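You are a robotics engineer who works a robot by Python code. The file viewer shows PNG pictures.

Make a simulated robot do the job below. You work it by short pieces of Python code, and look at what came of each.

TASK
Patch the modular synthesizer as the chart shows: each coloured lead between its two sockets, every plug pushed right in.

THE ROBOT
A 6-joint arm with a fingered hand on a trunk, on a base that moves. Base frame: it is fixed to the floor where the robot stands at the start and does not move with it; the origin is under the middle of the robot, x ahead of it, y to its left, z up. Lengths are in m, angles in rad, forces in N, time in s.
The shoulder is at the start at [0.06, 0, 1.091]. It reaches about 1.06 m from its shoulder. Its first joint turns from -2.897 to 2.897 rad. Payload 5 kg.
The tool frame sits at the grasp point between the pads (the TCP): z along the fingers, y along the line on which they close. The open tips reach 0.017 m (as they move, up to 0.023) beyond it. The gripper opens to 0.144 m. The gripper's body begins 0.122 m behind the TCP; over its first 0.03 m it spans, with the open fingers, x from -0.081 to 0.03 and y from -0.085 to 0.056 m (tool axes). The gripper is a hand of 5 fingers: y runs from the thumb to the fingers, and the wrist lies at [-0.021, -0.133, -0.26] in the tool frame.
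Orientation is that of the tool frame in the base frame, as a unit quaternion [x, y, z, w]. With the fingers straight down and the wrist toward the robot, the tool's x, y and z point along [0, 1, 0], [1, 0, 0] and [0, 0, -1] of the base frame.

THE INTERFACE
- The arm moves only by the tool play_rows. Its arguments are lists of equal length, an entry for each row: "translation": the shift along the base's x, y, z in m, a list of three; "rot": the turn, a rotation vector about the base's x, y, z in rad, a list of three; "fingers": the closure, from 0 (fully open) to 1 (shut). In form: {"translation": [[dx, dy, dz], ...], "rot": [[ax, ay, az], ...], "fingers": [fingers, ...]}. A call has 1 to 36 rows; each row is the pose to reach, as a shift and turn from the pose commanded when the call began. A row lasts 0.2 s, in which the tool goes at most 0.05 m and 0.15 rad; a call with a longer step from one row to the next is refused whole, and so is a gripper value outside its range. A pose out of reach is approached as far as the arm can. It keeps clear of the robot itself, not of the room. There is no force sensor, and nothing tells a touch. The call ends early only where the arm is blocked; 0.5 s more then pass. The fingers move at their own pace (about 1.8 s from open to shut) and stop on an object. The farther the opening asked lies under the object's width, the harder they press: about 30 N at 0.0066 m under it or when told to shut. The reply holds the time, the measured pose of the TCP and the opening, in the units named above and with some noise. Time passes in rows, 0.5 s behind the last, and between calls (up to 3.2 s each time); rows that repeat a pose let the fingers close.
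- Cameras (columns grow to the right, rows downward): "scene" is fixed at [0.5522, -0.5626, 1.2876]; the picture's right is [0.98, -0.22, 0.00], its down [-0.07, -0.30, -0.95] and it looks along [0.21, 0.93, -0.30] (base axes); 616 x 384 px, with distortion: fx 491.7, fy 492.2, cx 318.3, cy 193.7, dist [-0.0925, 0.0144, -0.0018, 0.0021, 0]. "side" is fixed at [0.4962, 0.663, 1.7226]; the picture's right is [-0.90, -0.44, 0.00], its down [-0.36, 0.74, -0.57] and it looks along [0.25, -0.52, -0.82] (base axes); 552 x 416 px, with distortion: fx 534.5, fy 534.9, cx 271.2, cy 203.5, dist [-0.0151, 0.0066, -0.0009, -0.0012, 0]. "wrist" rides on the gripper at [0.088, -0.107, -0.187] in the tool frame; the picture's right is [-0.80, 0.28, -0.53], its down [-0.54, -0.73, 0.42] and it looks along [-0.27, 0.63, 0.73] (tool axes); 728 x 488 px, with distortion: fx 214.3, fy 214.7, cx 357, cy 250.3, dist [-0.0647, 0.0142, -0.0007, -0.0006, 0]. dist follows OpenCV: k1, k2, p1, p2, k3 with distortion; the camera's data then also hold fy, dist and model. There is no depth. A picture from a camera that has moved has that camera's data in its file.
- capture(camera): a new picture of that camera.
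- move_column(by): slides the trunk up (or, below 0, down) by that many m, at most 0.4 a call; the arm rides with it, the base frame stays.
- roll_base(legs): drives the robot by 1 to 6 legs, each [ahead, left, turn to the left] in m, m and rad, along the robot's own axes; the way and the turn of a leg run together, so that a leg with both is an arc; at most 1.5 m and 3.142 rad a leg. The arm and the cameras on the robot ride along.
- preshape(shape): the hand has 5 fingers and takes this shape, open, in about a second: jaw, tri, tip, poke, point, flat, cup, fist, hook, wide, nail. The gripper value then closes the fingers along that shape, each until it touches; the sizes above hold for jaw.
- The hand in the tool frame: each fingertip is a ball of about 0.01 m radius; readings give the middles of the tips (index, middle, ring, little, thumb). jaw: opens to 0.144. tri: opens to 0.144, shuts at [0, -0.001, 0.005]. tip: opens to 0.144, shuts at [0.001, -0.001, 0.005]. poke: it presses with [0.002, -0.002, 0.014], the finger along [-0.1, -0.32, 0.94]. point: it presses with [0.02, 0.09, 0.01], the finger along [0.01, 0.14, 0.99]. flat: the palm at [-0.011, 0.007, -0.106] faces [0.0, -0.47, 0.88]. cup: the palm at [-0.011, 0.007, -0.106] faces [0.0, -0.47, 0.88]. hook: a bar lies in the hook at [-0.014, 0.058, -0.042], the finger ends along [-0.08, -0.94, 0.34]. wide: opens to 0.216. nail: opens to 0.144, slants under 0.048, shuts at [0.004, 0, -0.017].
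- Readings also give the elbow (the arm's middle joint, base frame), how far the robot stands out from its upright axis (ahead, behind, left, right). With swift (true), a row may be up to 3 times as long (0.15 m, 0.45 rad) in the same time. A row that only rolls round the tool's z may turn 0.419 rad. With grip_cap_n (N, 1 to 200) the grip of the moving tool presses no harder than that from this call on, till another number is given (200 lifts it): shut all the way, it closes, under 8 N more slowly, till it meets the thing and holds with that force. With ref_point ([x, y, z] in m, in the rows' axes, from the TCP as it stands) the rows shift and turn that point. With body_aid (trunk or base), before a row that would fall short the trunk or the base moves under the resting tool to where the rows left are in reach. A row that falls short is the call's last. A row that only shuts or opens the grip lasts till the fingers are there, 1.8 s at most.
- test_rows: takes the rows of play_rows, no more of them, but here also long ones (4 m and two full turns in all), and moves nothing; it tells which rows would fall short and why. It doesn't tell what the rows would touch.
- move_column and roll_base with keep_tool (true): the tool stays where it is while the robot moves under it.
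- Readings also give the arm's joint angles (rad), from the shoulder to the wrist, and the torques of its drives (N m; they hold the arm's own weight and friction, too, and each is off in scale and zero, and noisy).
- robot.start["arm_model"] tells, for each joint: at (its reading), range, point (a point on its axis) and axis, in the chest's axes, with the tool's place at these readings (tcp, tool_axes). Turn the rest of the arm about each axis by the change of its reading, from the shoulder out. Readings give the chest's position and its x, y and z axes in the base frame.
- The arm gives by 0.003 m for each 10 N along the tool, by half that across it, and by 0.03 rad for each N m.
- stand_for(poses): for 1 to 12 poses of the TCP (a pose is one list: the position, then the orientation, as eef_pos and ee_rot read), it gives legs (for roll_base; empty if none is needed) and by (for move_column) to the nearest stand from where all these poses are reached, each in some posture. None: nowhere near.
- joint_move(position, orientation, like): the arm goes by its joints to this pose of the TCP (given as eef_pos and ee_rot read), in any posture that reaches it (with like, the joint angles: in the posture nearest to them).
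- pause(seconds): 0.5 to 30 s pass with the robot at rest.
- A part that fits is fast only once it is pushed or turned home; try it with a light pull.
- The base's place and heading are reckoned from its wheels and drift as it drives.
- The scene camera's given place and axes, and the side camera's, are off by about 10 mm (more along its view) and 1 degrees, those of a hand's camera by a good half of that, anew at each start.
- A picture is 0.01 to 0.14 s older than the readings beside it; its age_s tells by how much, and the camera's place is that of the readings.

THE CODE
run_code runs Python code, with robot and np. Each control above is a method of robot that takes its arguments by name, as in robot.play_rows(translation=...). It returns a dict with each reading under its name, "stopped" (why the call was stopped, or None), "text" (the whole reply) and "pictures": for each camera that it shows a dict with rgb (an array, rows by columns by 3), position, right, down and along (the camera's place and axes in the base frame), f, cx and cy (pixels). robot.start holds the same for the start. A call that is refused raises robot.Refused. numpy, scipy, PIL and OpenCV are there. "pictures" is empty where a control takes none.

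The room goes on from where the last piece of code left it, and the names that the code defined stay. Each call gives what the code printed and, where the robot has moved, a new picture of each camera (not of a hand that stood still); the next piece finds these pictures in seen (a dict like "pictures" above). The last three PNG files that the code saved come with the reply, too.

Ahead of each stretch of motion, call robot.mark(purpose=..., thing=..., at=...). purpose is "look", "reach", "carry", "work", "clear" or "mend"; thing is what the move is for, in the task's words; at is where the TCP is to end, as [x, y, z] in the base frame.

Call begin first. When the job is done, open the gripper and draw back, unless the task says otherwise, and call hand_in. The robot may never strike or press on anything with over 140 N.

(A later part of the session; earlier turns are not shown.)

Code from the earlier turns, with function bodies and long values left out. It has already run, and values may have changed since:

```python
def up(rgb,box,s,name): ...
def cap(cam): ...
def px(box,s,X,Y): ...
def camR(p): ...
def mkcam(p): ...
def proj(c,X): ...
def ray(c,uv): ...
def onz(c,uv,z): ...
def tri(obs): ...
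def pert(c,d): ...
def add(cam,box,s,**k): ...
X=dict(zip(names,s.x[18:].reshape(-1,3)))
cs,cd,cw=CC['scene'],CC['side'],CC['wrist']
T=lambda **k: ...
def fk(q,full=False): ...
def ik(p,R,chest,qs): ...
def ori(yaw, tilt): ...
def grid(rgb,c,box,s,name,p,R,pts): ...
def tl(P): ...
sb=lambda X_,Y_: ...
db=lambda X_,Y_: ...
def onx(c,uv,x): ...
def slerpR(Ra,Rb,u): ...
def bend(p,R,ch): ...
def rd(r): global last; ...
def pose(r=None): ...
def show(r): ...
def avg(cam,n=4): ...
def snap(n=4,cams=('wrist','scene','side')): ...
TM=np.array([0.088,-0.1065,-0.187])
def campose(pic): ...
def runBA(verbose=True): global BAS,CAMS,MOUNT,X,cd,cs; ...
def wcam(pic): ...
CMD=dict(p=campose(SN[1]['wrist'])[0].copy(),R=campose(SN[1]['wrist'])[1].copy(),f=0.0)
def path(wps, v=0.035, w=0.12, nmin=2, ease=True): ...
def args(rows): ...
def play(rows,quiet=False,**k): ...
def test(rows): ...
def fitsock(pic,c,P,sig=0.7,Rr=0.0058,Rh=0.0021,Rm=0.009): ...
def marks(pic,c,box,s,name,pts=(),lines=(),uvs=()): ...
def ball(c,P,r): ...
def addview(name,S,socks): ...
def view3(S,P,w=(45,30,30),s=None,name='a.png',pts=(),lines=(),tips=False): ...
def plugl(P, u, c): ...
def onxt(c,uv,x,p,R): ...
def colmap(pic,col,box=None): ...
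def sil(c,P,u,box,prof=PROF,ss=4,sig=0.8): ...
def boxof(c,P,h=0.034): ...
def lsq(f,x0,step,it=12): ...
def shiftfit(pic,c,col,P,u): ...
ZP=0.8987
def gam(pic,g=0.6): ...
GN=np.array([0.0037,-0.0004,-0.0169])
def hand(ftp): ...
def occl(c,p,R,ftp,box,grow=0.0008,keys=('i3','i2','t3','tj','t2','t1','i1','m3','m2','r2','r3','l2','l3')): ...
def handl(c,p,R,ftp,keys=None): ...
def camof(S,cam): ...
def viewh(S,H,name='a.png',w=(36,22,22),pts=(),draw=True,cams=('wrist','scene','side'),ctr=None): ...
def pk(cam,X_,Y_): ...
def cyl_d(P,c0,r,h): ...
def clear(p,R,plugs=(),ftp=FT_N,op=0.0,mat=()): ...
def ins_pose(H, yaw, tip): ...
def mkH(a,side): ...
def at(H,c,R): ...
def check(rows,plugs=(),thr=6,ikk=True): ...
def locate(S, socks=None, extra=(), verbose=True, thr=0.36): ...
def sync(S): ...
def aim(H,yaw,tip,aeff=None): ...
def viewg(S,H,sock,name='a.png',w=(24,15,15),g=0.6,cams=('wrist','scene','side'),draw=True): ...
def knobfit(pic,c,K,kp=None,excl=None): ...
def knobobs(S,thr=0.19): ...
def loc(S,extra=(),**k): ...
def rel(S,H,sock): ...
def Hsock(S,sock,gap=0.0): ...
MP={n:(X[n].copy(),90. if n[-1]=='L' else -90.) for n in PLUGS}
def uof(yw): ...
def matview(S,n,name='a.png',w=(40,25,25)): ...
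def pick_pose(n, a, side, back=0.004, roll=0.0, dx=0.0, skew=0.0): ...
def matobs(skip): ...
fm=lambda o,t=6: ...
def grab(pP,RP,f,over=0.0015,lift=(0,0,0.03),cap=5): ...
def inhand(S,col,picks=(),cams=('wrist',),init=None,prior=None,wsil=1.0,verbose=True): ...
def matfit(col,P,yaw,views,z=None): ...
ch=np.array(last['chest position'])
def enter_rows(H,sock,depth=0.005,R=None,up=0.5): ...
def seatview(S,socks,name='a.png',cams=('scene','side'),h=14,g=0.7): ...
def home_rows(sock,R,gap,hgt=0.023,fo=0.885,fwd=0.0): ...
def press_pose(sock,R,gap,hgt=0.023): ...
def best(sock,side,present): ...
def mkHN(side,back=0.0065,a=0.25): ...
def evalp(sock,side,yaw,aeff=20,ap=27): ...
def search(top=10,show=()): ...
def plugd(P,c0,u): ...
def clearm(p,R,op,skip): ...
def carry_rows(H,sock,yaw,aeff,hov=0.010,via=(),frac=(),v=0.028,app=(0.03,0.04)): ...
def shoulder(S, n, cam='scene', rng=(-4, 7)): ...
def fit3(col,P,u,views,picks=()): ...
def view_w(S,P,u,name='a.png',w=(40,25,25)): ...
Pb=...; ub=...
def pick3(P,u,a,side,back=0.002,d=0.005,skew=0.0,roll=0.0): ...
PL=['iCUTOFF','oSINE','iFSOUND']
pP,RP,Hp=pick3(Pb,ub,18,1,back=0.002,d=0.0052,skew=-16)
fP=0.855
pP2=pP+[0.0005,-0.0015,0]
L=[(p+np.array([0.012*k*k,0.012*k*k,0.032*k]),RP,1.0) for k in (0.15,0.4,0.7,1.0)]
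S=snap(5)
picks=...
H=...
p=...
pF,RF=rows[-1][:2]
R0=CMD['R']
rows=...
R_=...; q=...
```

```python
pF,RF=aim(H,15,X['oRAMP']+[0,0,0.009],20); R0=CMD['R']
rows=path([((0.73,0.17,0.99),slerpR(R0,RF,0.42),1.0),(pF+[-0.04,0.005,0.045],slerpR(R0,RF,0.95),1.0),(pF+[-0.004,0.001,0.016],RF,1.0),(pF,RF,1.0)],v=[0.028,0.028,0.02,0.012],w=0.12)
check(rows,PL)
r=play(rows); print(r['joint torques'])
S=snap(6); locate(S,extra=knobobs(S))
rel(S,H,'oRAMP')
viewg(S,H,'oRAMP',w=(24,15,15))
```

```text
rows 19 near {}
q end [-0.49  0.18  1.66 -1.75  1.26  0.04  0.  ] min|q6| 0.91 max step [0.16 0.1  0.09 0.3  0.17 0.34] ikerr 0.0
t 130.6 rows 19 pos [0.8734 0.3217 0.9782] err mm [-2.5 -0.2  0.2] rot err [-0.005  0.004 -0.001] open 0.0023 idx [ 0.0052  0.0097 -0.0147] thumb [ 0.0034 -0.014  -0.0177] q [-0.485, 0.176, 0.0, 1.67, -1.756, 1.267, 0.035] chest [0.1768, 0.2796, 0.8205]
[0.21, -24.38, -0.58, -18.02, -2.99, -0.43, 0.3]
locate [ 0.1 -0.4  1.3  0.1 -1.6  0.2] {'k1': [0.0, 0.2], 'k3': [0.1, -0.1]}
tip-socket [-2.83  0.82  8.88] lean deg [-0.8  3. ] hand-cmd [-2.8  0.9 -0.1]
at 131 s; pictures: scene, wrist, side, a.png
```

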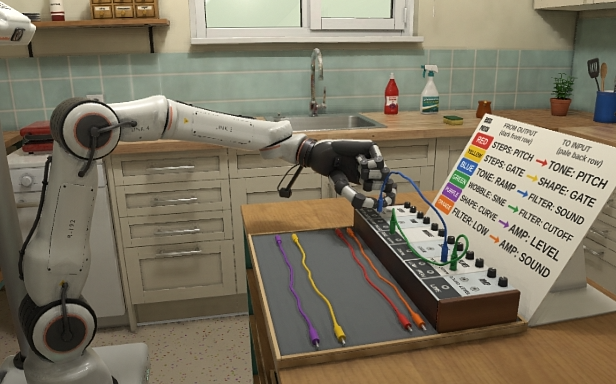

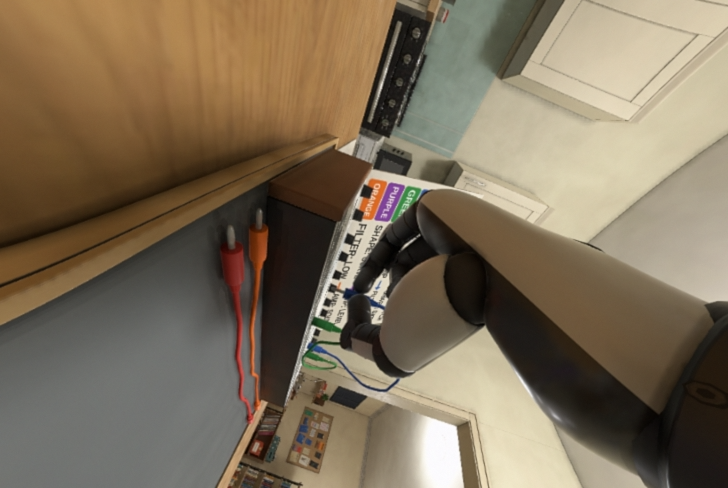

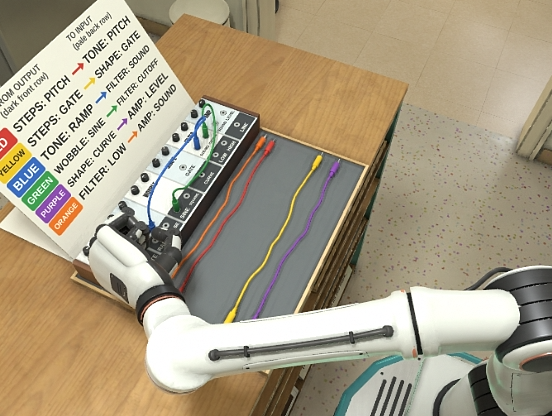

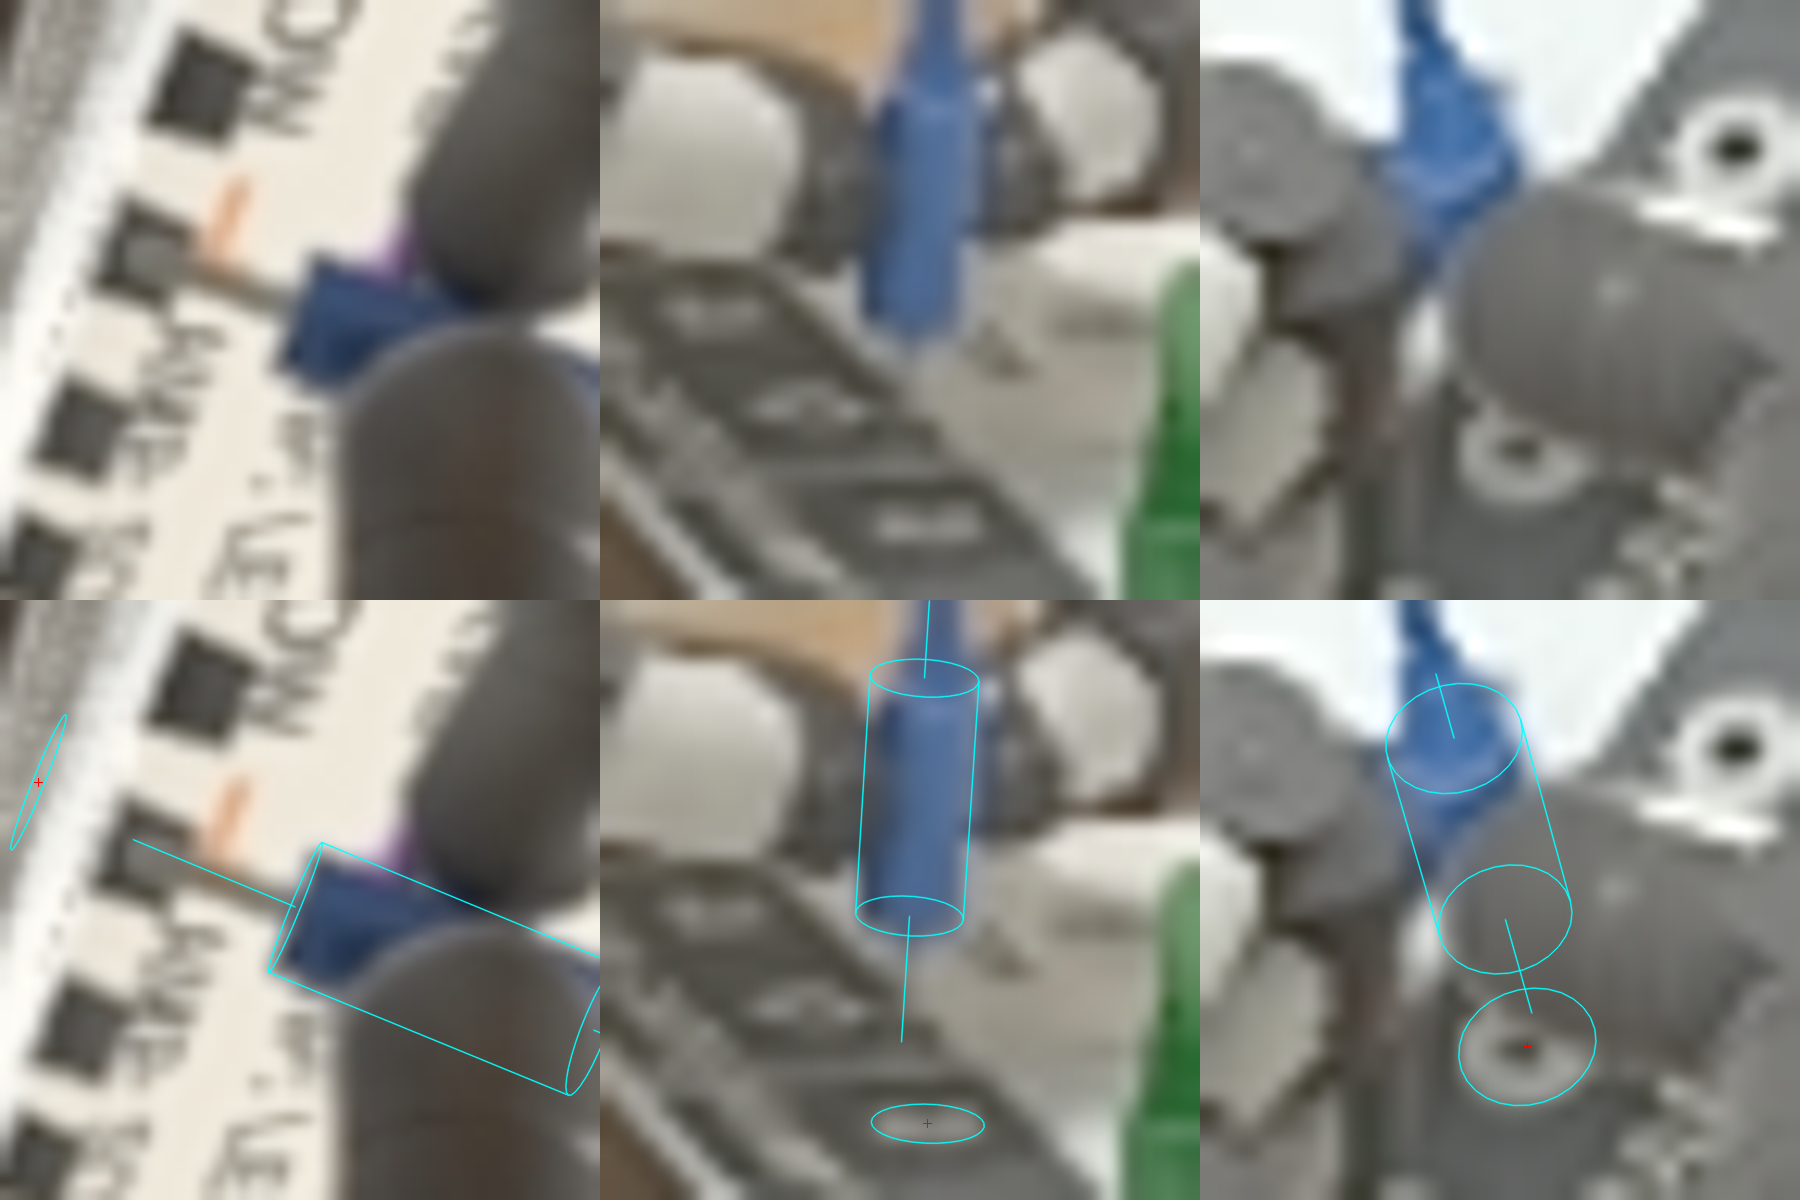

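```python
picks=[('wrist',.027,pk('wrist',132,244),0.3),('wrist',.013,pk('wrist',296,314),0.3),('scene',.013,pk('scene',912,324),0.4),('scene',-.013,pk('scene',928,88),0.5),('side',-.013,pk('side',1452,135),0.5)]
H=inhand(S,'blue',cams=('wrist','scene'),init=H,picks=picks,wsil=0.15,prior=np.array([.003,.001,.0015,.2,.1])); rel(S,H,'oRAMP')
sync(S); R=CMD['R'].copy()
rows,upr=enter_rows(H,'oRAMP',depth=0.005)
rows+=[(upr-[0,0,0.0075],R,1)]
robot.mark(purpose='work',thing='blue plug into TONE: RAMP',at=(upr-[0,0,0.014]).tolist())
r=play(rows); print(r['joint torques'])
S=snap(5); locate(S,extra=knobobs(S)); rel(S,H,'oRAMP')
viewg(S,Hsock(S,'oRAMP',0.009),'oRAMP',w=(24,15,15))
```

```text
centre [ 3.5 -2.6 -8.6] a 17.1 b -0.4 tip [29.3 -2.8 -0.7] pick res [[-0.0, 0.1], [-0.1, -0.2], [0.0, -0.4], [-0.1, -0.5], [0.2, -0.2]]
tip-socket [-2.75  0.04  8.98] lean deg [-0.9  2.6] hand-cmd [-2.8  0.9 -0.1]
t 132.3 rows 6 pos [0.8754 0.3231 0.9633] err mm [ 0.  -1.   1.8] rot err [-0.003  0.004 -0.001] open 0.0016 idx [ 0.0052  0.0097 -0.0147] thumb [ 0.0014 -0.0136 -0.0185] q [-0.482, 0.194, 0.0, 1.688, -1.772, 1.258, 0.073] chest [0.1768, 0.2796, 0.8206]
[0.7, -23.72, -0.34, -16.64, -2.29, -0.14, 0.39]
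locate [0. 0. 0. 0. 0. 0.] {}
tip-socket [-0.01 -1.1  -6.1 ] lean deg [-1.   2.6] hand-cmd [ 0.5 -2.3  1.4]
at 132 s; pictures: scene, wrist, side, a.png
```

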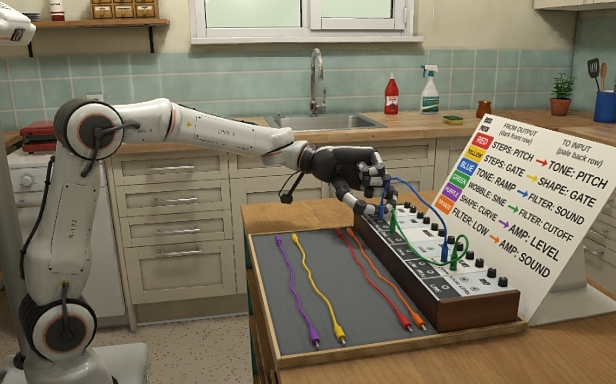

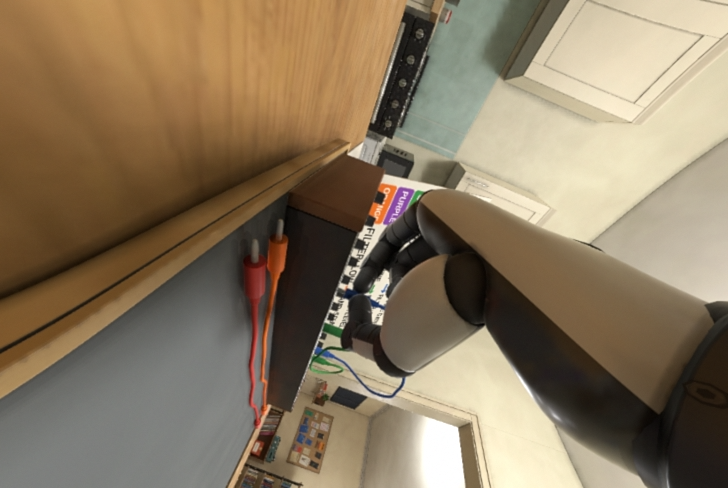

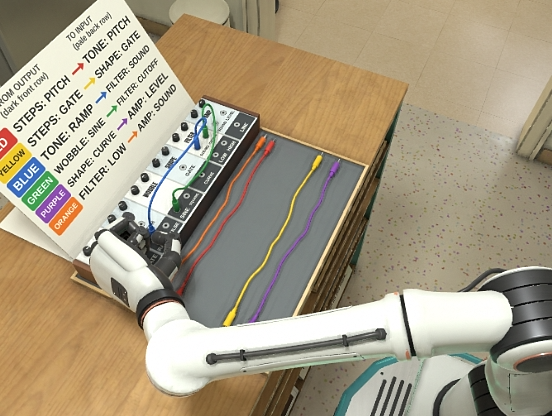

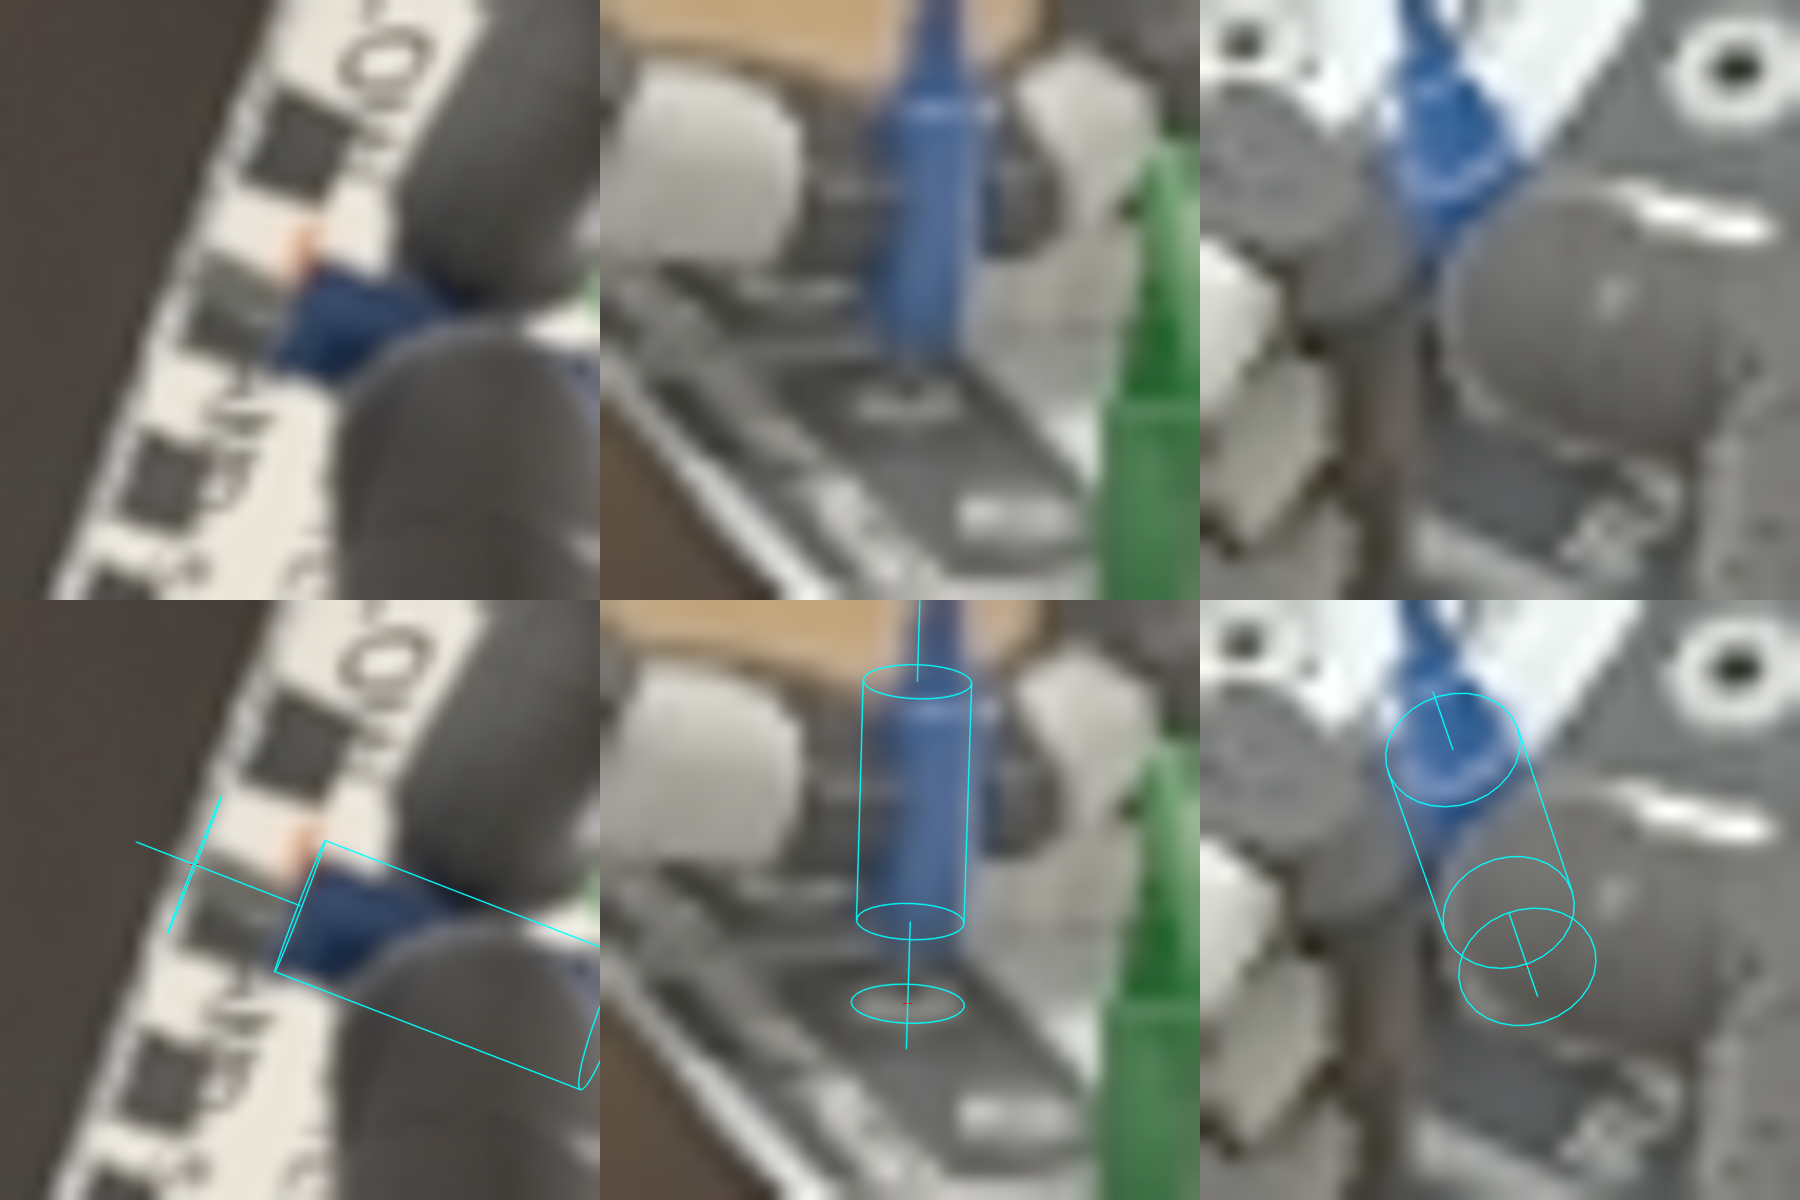

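```python
o_=np.array([-0.0012,0.0014,0])
rows=[(upr+o_*min(1,(i+1)/2)-[0,0,d],R,1) for i,d in enumerate((0.009,0.013,0.017,0.0205,0.023))]
r=play(rows,grip_cap_n=21); print(r['joint torques'])
S=snap(8); print('hand-seat',((campose(S['wrist'])[0]-upr+[0,0,0.014])*1e3).round(1))
print(shoulder(S,'oRAMP'),shoulder(S,'oRAMP','side'),fm(clear(campose(S['wrist'])[0],R,PL,op=0.002),8))
seatview(S,['oRAMP','oSINE'],'b.png')
```

```text
t 133.6 rows 5 pos [0.8756 0.3242 0.9529] err mm [ 1.4 -1.3  6.9] rot err [-0.005 -0.004 -0.002] open 0.0001 idx [ 0.005   0.0113 -0.0148] thumb [ 0.0007 -0.0131 -0.018 ] q [-0.487, 0.199, 0.0, 1.71, -1.791, 1.26, 0.11] chest [0.1764, 0.2795, 0.8207]
[-0.42, -18.13, -0.36, -11.49, 0.23, 0.09, 0.85]
hand-seat [-1.2  0.3 -1.4]
(-1.0, 7.2) (1.5, 20.6) {'case': (3.5, 'i2')}
at 134 s; pictures: scene, wrist, side, b.png
```

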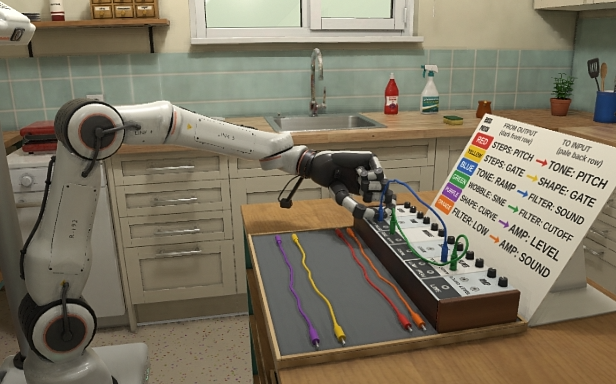

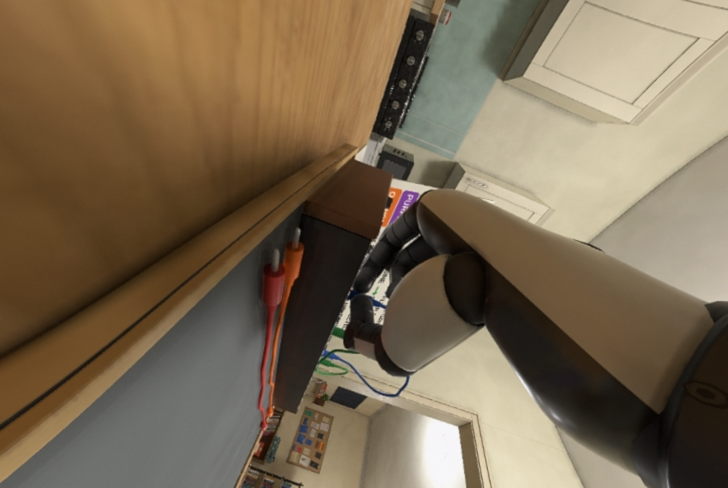

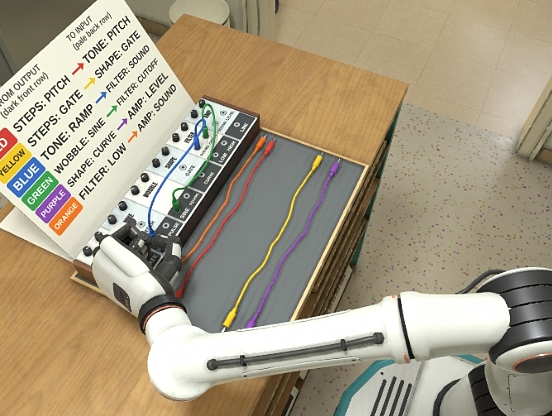

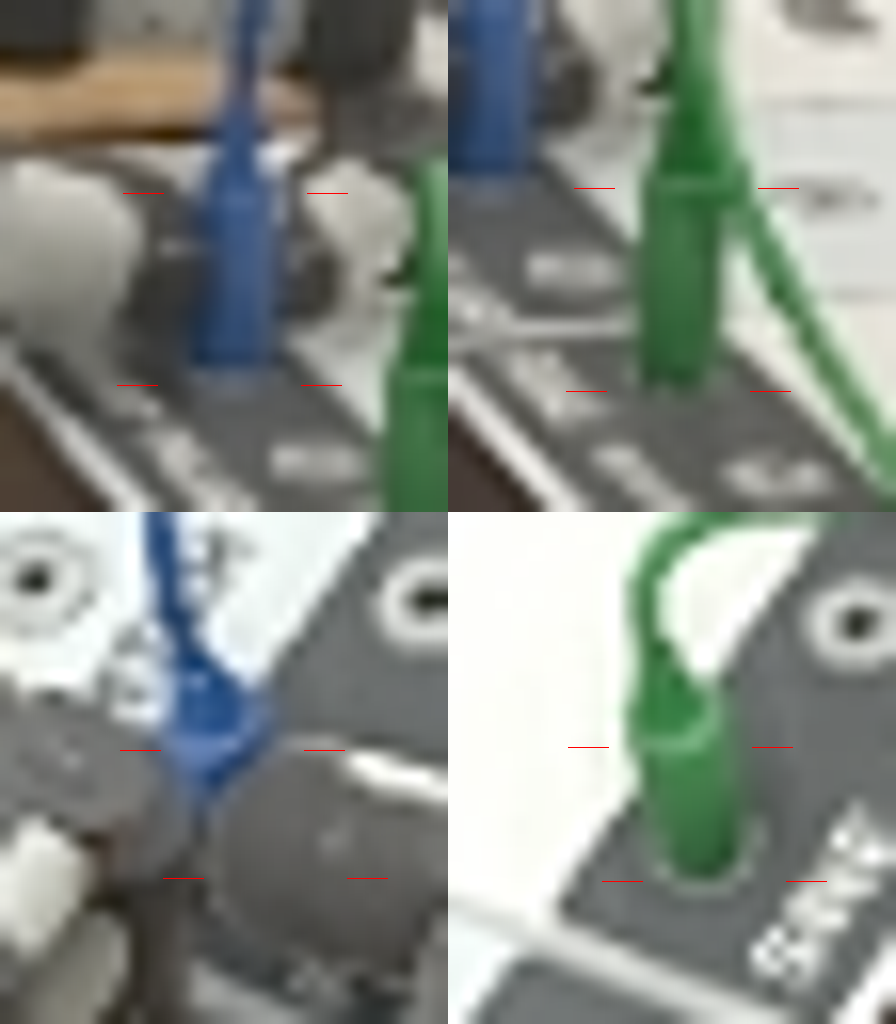

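```python
MP['yellowL']=(np.array([0.7002,0.3866,ZP]),90.0); MP['purpleL']=(np.array([0.664,0.387,ZP]),89.5)
for skew in (15,20,25):
    for roll in (0,-2):
        p_,R_=pick_pose('yellowL',16,1,back=0.005,roll=roll,skew=skew); print(skew,roll,fm(clearm(p_,R_,0.02,'yellowL'),6))
def release_rows(pa,R,up_=0.0):
    bk=-R[:,2]
    return [(pa+[0,0,-0.0005],R,1.0),(pa+[0,0,0.003],R,0.95),(pa+[0,0,0.007],R,0.91),(pa+[0,0,0.011]+bk*0.003,R,0.89)]
def after(rows0,w,**k):
    CM=dict(CMD); CMD.update(p=np.array(rows0[-1][0]),R=rows0[-1][1],f=rows0[-1][2])
    try: return path(w,**k)
    finally: CMD.update(CM)
PL=['iCUTOFF','oSINE','iFSOUND','oRAMP']
pa=campose(S['wrist'])[0]; bk=-R[:,2]
pP,RP=pick_pose('yellowL',16,1,back=0.005,roll=0,skew=22,dx=0.001); hov=pP+[0,0,0.024]; fP=0.86
rows0=[(CMD['p']-[0,0,0.002],R,1.0)]+release_rows(pa,R)
rows=after(rows0,[(pa+bk*0.025+[0,0,0.018],R,0.88),(pa+[-0.045,0.05,0.05],slerpR(R,RP,0.2),fP),(hov+[0.025,0,0.05],slerpR(R,RP,0.85),fP),(hov,RP,fP)],v=[0.014,0.028,0.035,0.022],w=0.125)
check(rows0+rows,PL); test(rows0+rows)
robot.mark(purpose='clear',thing='blue plug in TONE: RAMP',at=rows[3][0].tolist())
play(rows0+rows[:3],quiet=True)
S=snap(5); print('shoulder',shoulder(S,'oRAMP'),shoulder(S,'oRAMP','side')); seatview(S,['oRAMP','oSINE'],'b.png')
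```

```text
15 0 {'purpleL': (-5.0, 't3'), 'mat': (1.4, 't3')}
15 -2 {'purpleL': (-3.7, 't3'), 'mat': (0.9, 'i3')}
20 0 {'purpleL': (-3.8, 't3'), 'mat': (1.4, 't3')}
20 -2 {'purpleL': (-2.4, 't3'), 'mat': (0.9, 'i3')}
25 0 {'purpleL': (-2.4, 't3'), 'mat': (1.4, 't3')}
25 -2 {'purpleL': (-1.2, 't3'), 'mat': (0.9, 'i3')}
Traceback (most recent call last):
  File "code103", line 16, in <module>
    rows=after(rows0,[(pa+bk*0.025+[0,0,0.018],R,0.88),(pa+[-0.045,0.05,0.05],slerpR(R,RP,0.2),fP),(hov+[0.025,0,0.05],slerpR(R,RP,0.85),fP),(hov,RP,fP)],v=[0.014,0.028,0.035,0.022],w=0.125)
TypeError: after() got multiple values for argument 'w'
at 134 s; pictures: none, as the robot has not moved
```

```python
def after(rows0,wps,**k):
    CM=dict(CMD); CMD.update(p=np.array(rows0[-1][0]),R=rows0[-1][1],f=rows0[-1][2])
    try: return path(wps,**k)
    finally: CMD.update(CM)
for skew in (-30,-25,25,28,32):
    for roll in (-2,-4):
        p_,R_=pick_pose('yellowL',16,1,back=0.006,roll=roll,skew=skew,dx=0.001); print(skew,roll,fm(clearm(p_,R_,0.022,'yellowL'),6))
pP,RP=pick_pose('yellowL',16,1,back=0.0055,roll=-3,skew=27,dx=0.001); hov=pP+[0,0,0.024]; fP=0.852
rows0=[(CMD['p']-[0,0,0.002],R,1.0)]+release_rows(pa,R)
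rows=after(rows0,[(pa+bk*0.025+[0,0,0.018],R,0.88),(pa+[-0.045,0.05,0.05],slerpR(R,RP,0.2),fP),(hov+[0.025,0,0.05],slerpR(R,RP,0.85),fP),(hov,RP,fP)],v=[0.014,0.028,0.035,0.022],w=0.125)
check(rows0+rows,PL); test(rows0+rows)
robot.mark(purpose='clear',thing='blue plug in TONE: RAMP',at=rows[3][0].tolist())
play(rows0+rows[:3],quiet=True)
S=snap(5); print('shoulder',shoulder(S,'oRAMP'),shoulder(S,'oRAMP','side')); seatview(S,['oRAMP','oSINE'],'b.png')
```

```text
-30 -2 {'purpleL': (-3.6, 't3'), 'mat': (0.9, 'i3')}
-30 -4 {'purpleL': (-2.1, 't3'), 'mat': (0.3, 'i3')}
-25 -2 {'purpleL': (-4.1, 't3'), 'mat': (0.9, 'i3')}
-25 -4 {'purpleL': (-2.6, 't3'), 'mat': (0.3, 'i3')}
25 -2 {'purpleL': (-0.8, 't3'), 'mat': (0.9, 'i3')}
25 -4 {'purpleL': (0.4, 't3'), 'mat': (0.3, 'i3')}
28 -2 {'purpleL': (0.4, 't3'), 'mat': (0.9, 'i3')}
28 -4 {'purpleL': (1.3, 't3'), 'mat': (0.3, 'i3')}
32 -2 {'purpleL': (1.0, 't3'), 'mat': (0.9, 'i3')}
32 -4 {'purpleL': (2.5, 't3'), 'mat': (0.3, 'i3')}
rows 22 near {'case': (-6.0, 'i2', 0), 'oRAMP': (-0.0, 't3', 1)}
q end [ 0.08 -0.14  1.84  0.22  1.29 -0.99  0.  ] min|q6| 1.23 max step [0.08 0.05 0.07 0.17 0.02 0.1 ] ikerr 0.0
every row is in reach
fingertips at the last pose, as now bent (base frame): [[0.711, 0.387, 0.928], [0.718, 0.352, 0.989], [0.727, 0.327, 0.992], [0.734, 0.31, 0.994], [0.692, 0.372, 0.931]]
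shoulder (-1.0, 9.8) (2.75, 11.3)
at 136 s; pictures: scene, wrist, side, b.png
```

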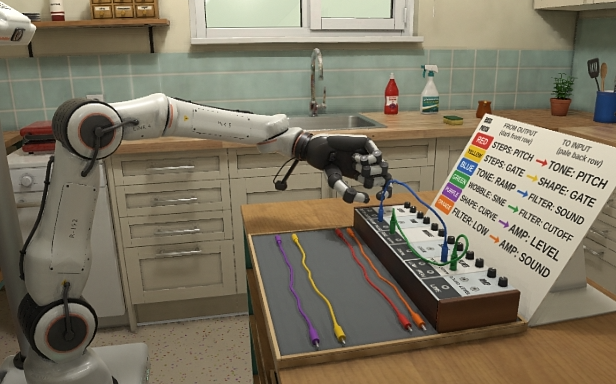

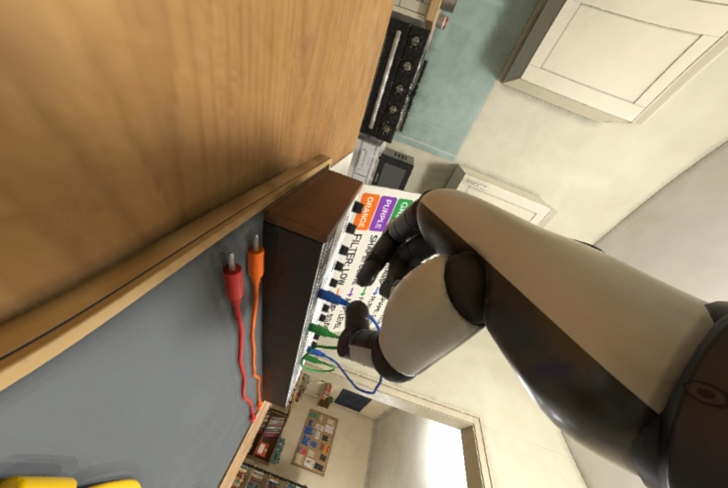

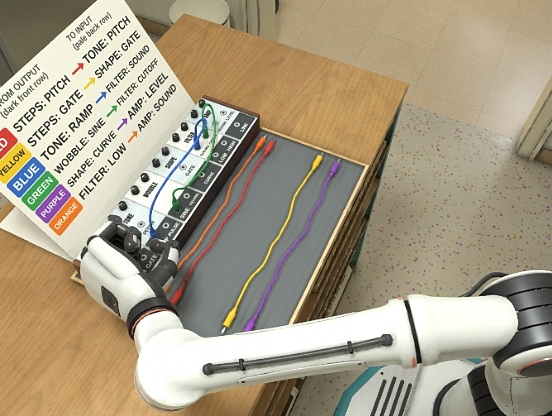

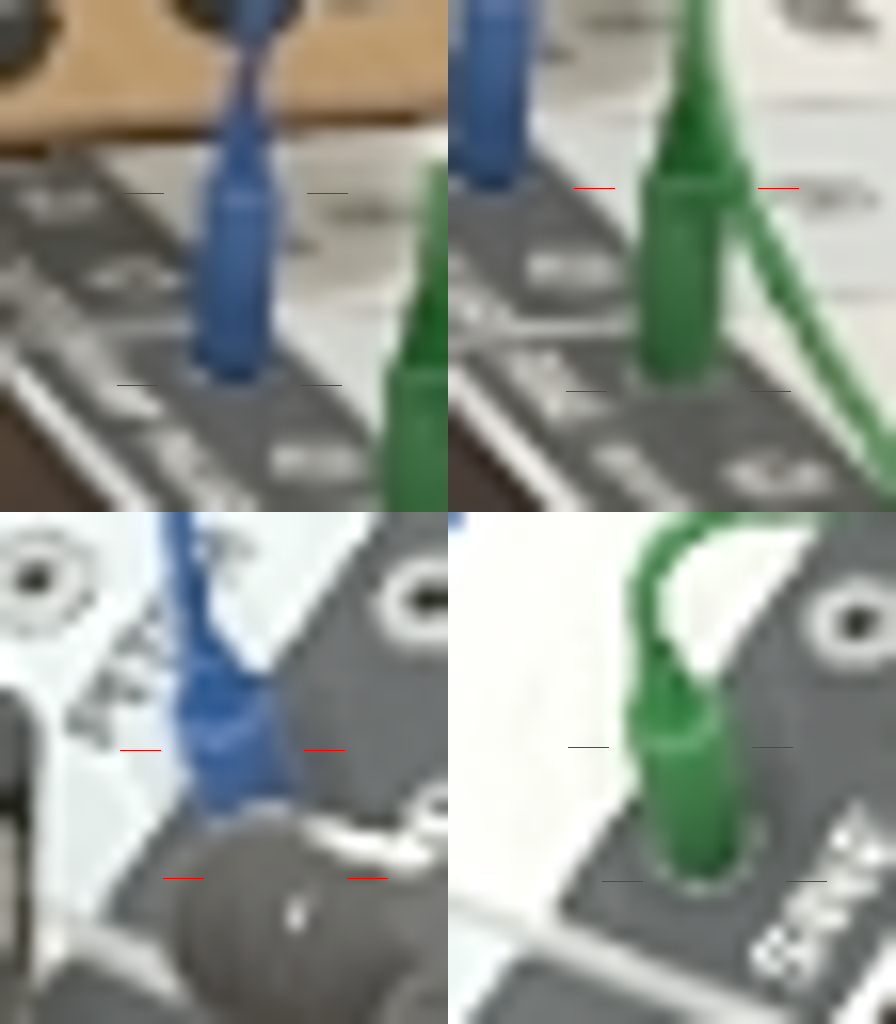

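```python
robot.mark(purpose='reach',thing='yellow lead, left plug',at=pP.tolist())
r=play(rows[3:])
S=snap(5)
matview(S,'yellowL',w=(30,22,22))
p,R_=campose(S['wrist']); print(p-CMD['p']); view3(S,p+R_@GN,w=(30,22,22),tips=True,name='b.png')
```

```text
t 139.6 rows 14 pos [0.7008 0.3821 0.9132] err mm [ 0.7 -0.2  1.6] rot err [-0.001  0.002  0.008] open 0.0217 idx [ 0.0039  0.0212 -0.0162] thumb [ 0.003  -0.022  -0.0182] q [0.087, -0.138, 0.0, 1.833, 0.209, 1.3, -0.998] chest [0.1765, 0.2792, 0.8205]
[-0.0005 -0.0007  0.0012]
at 140 s; pictures: scene, wrist, side, a.png, b.png
```

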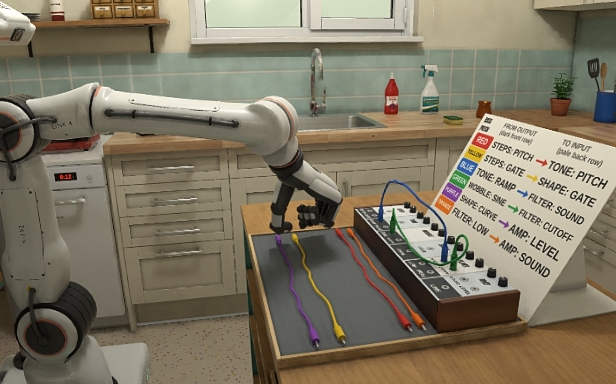

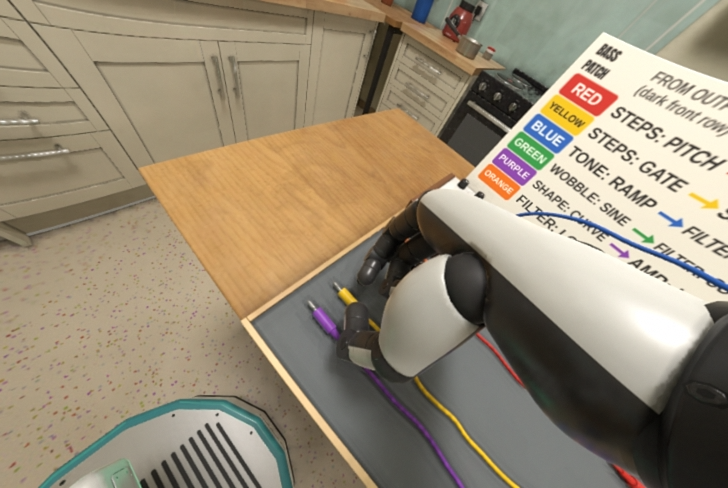

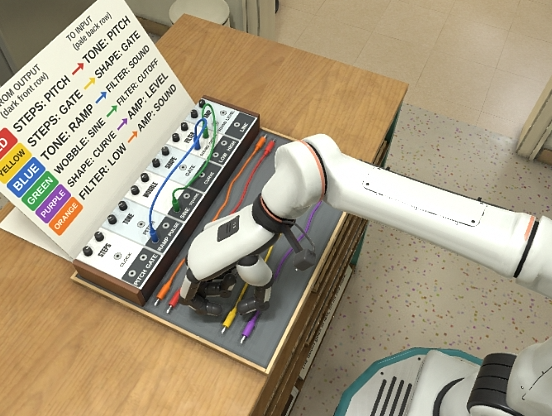

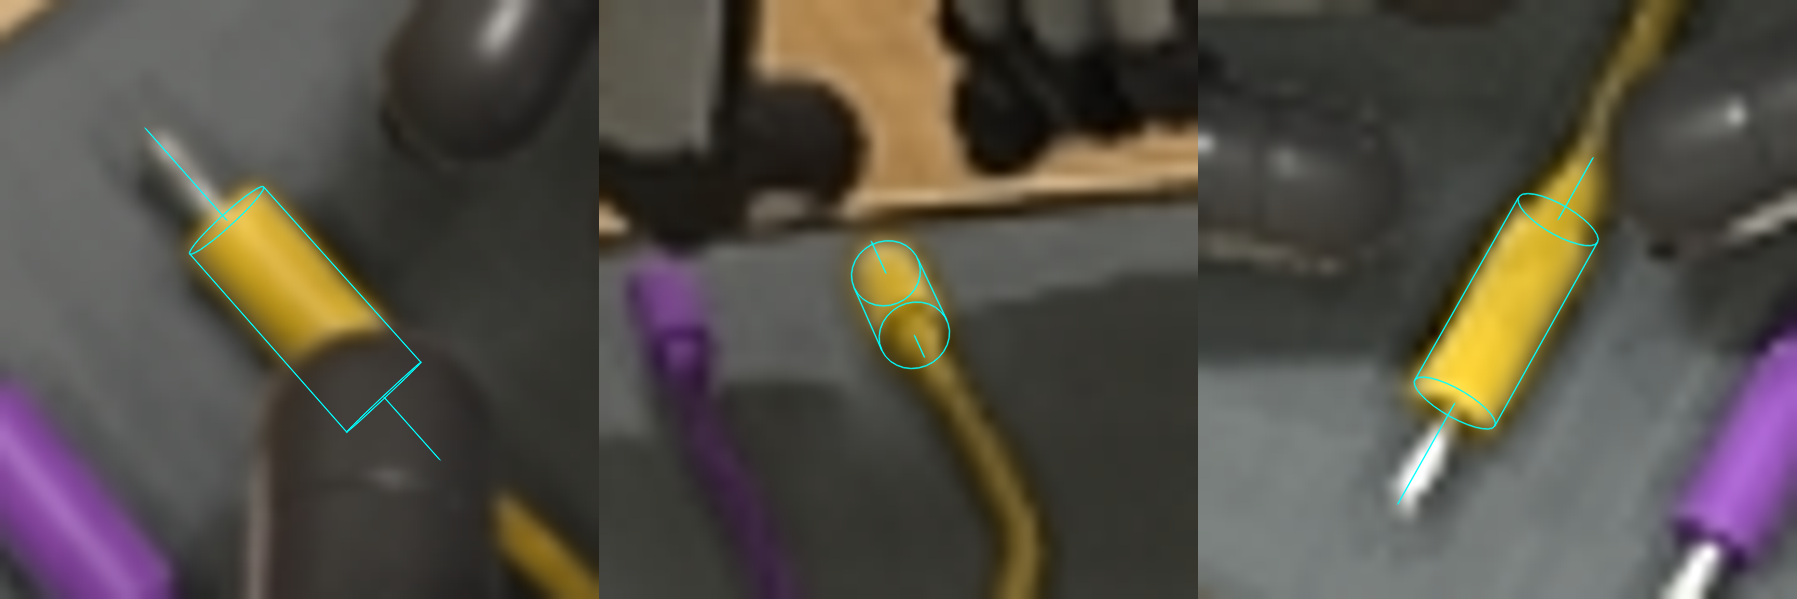

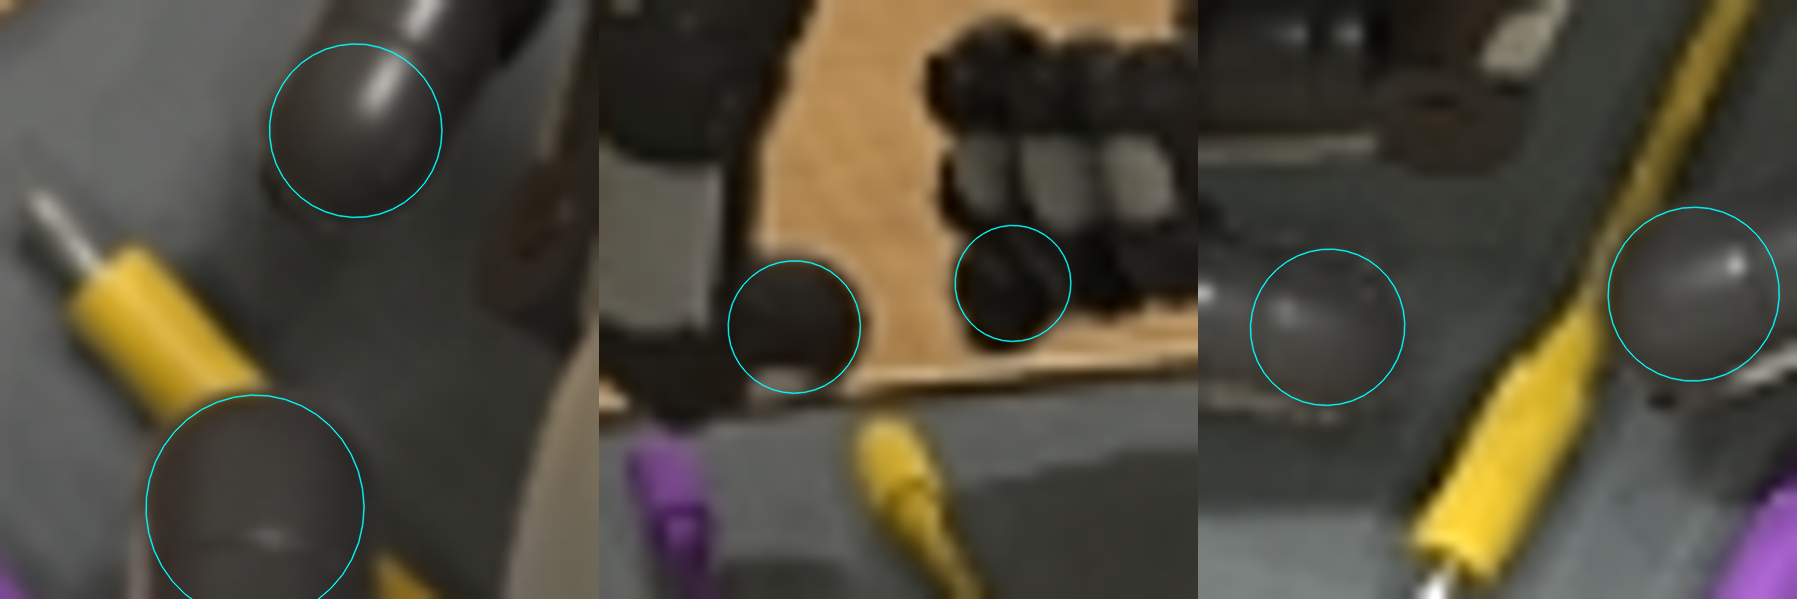

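```python
MP['yellowL']=(np.array([0.7004,0.3870,ZP]),90.0)
pP,RP=pick_pose('yellowL',16,1,back=0.0042,roll=-3,skew=27,dx=0.001)
L=grab(pP,RP,fP,over=0.0015)
r=play([(CMD['p'],CMD['R'],1.0)]*2,grip_cap_n=15)
robot.mark(purpose='carry',thing='yellow lead, first plug to SHAPE: GATE',at=(X['iGATE']+[0,0,0.04]).tolist())
p=CMD['p'].copy(); L=[(p+np.array([0.008*k*k,-0.012*k*k,0.032*k]),RP,1.0) for k in (0.15,0.4,0.7,1.0)]
r=play(L)
S=snap(5)
H=inhand(S,'yellow',cams=('wrist','side','scene'),init=mkHN(1,0.006),prior=np.array([.003,.001,.0012,.15,.1]))
viewg(S,H,'iGATE',w=(24,15,18))
```

```text
t 141.3 rows 6 pos [0.7015 0.3818 0.887 ] err mm [ 1.2 -2.2  0.9] rot err [-0.001  0.002  0.008] open 0.0214 idx [ 0.0039  0.0212 -0.0162] thumb [ 0.003  -0.022  -0.0182] q [0.089, -0.133, 0.0, 1.892, 0.251, 1.234, -1.016] chest [0.1765, 0.2792, 0.8206]
 torques [-0.28, -17.42, -0.35, -16.81, 1.77, -0.17, 0.11]
t 142.8 rows 1 pos [0.701  0.3821 0.8867] err mm [ 0.7 -1.9  0.6] rot err [-0.001  0.002  0.008] open 0.0085 idx [ 0.0054  0.0115 -0.0172] thumb [ 0.0032 -0.0147 -0.0189] q [0.087, -0.134, 0.0, 1.894, 0.251, 1.232, -1.016] chest [0.1765, 0.2792, 0.8205]
t 143.8 rows 2 pos [0.7011 0.382  0.8872] err mm [ 0.8 -2.   1.1] rot err [-0.001  0.003  0.005] open 0.0049 idx [ 0.0053  0.012  -0.016 ] thumb [ 0.0027 -0.0144 -0.0182] q [0.087, -0.134, 0.0, 1.892, 0.251, 1.232, -1.014] chest [0.1764, 0.2791, 0.8206]
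t 145.0 rows 4 pos [0.7079 0.3719 0.9201] err mm [-0.4 -0.1  2. ] rot err [-0.001  0.002  0.008] open 0.0044 idx [ 0.0048  0.0114 -0.016 ] thumb [ 0.0023 -0.0127 -0.0197] q [0.112, -0.112, 0.0, 1.792, 0.202, 1.33, -1.023] chest [0.1765, 0.2792, 0.8205]
centre [ 7.3 -0.6 -9.2] a 17.7 b 0.4 tip [33.  -0.4 -1. ] pick res []
at 145 s; pictures: scene, wrist, side, a.png
```

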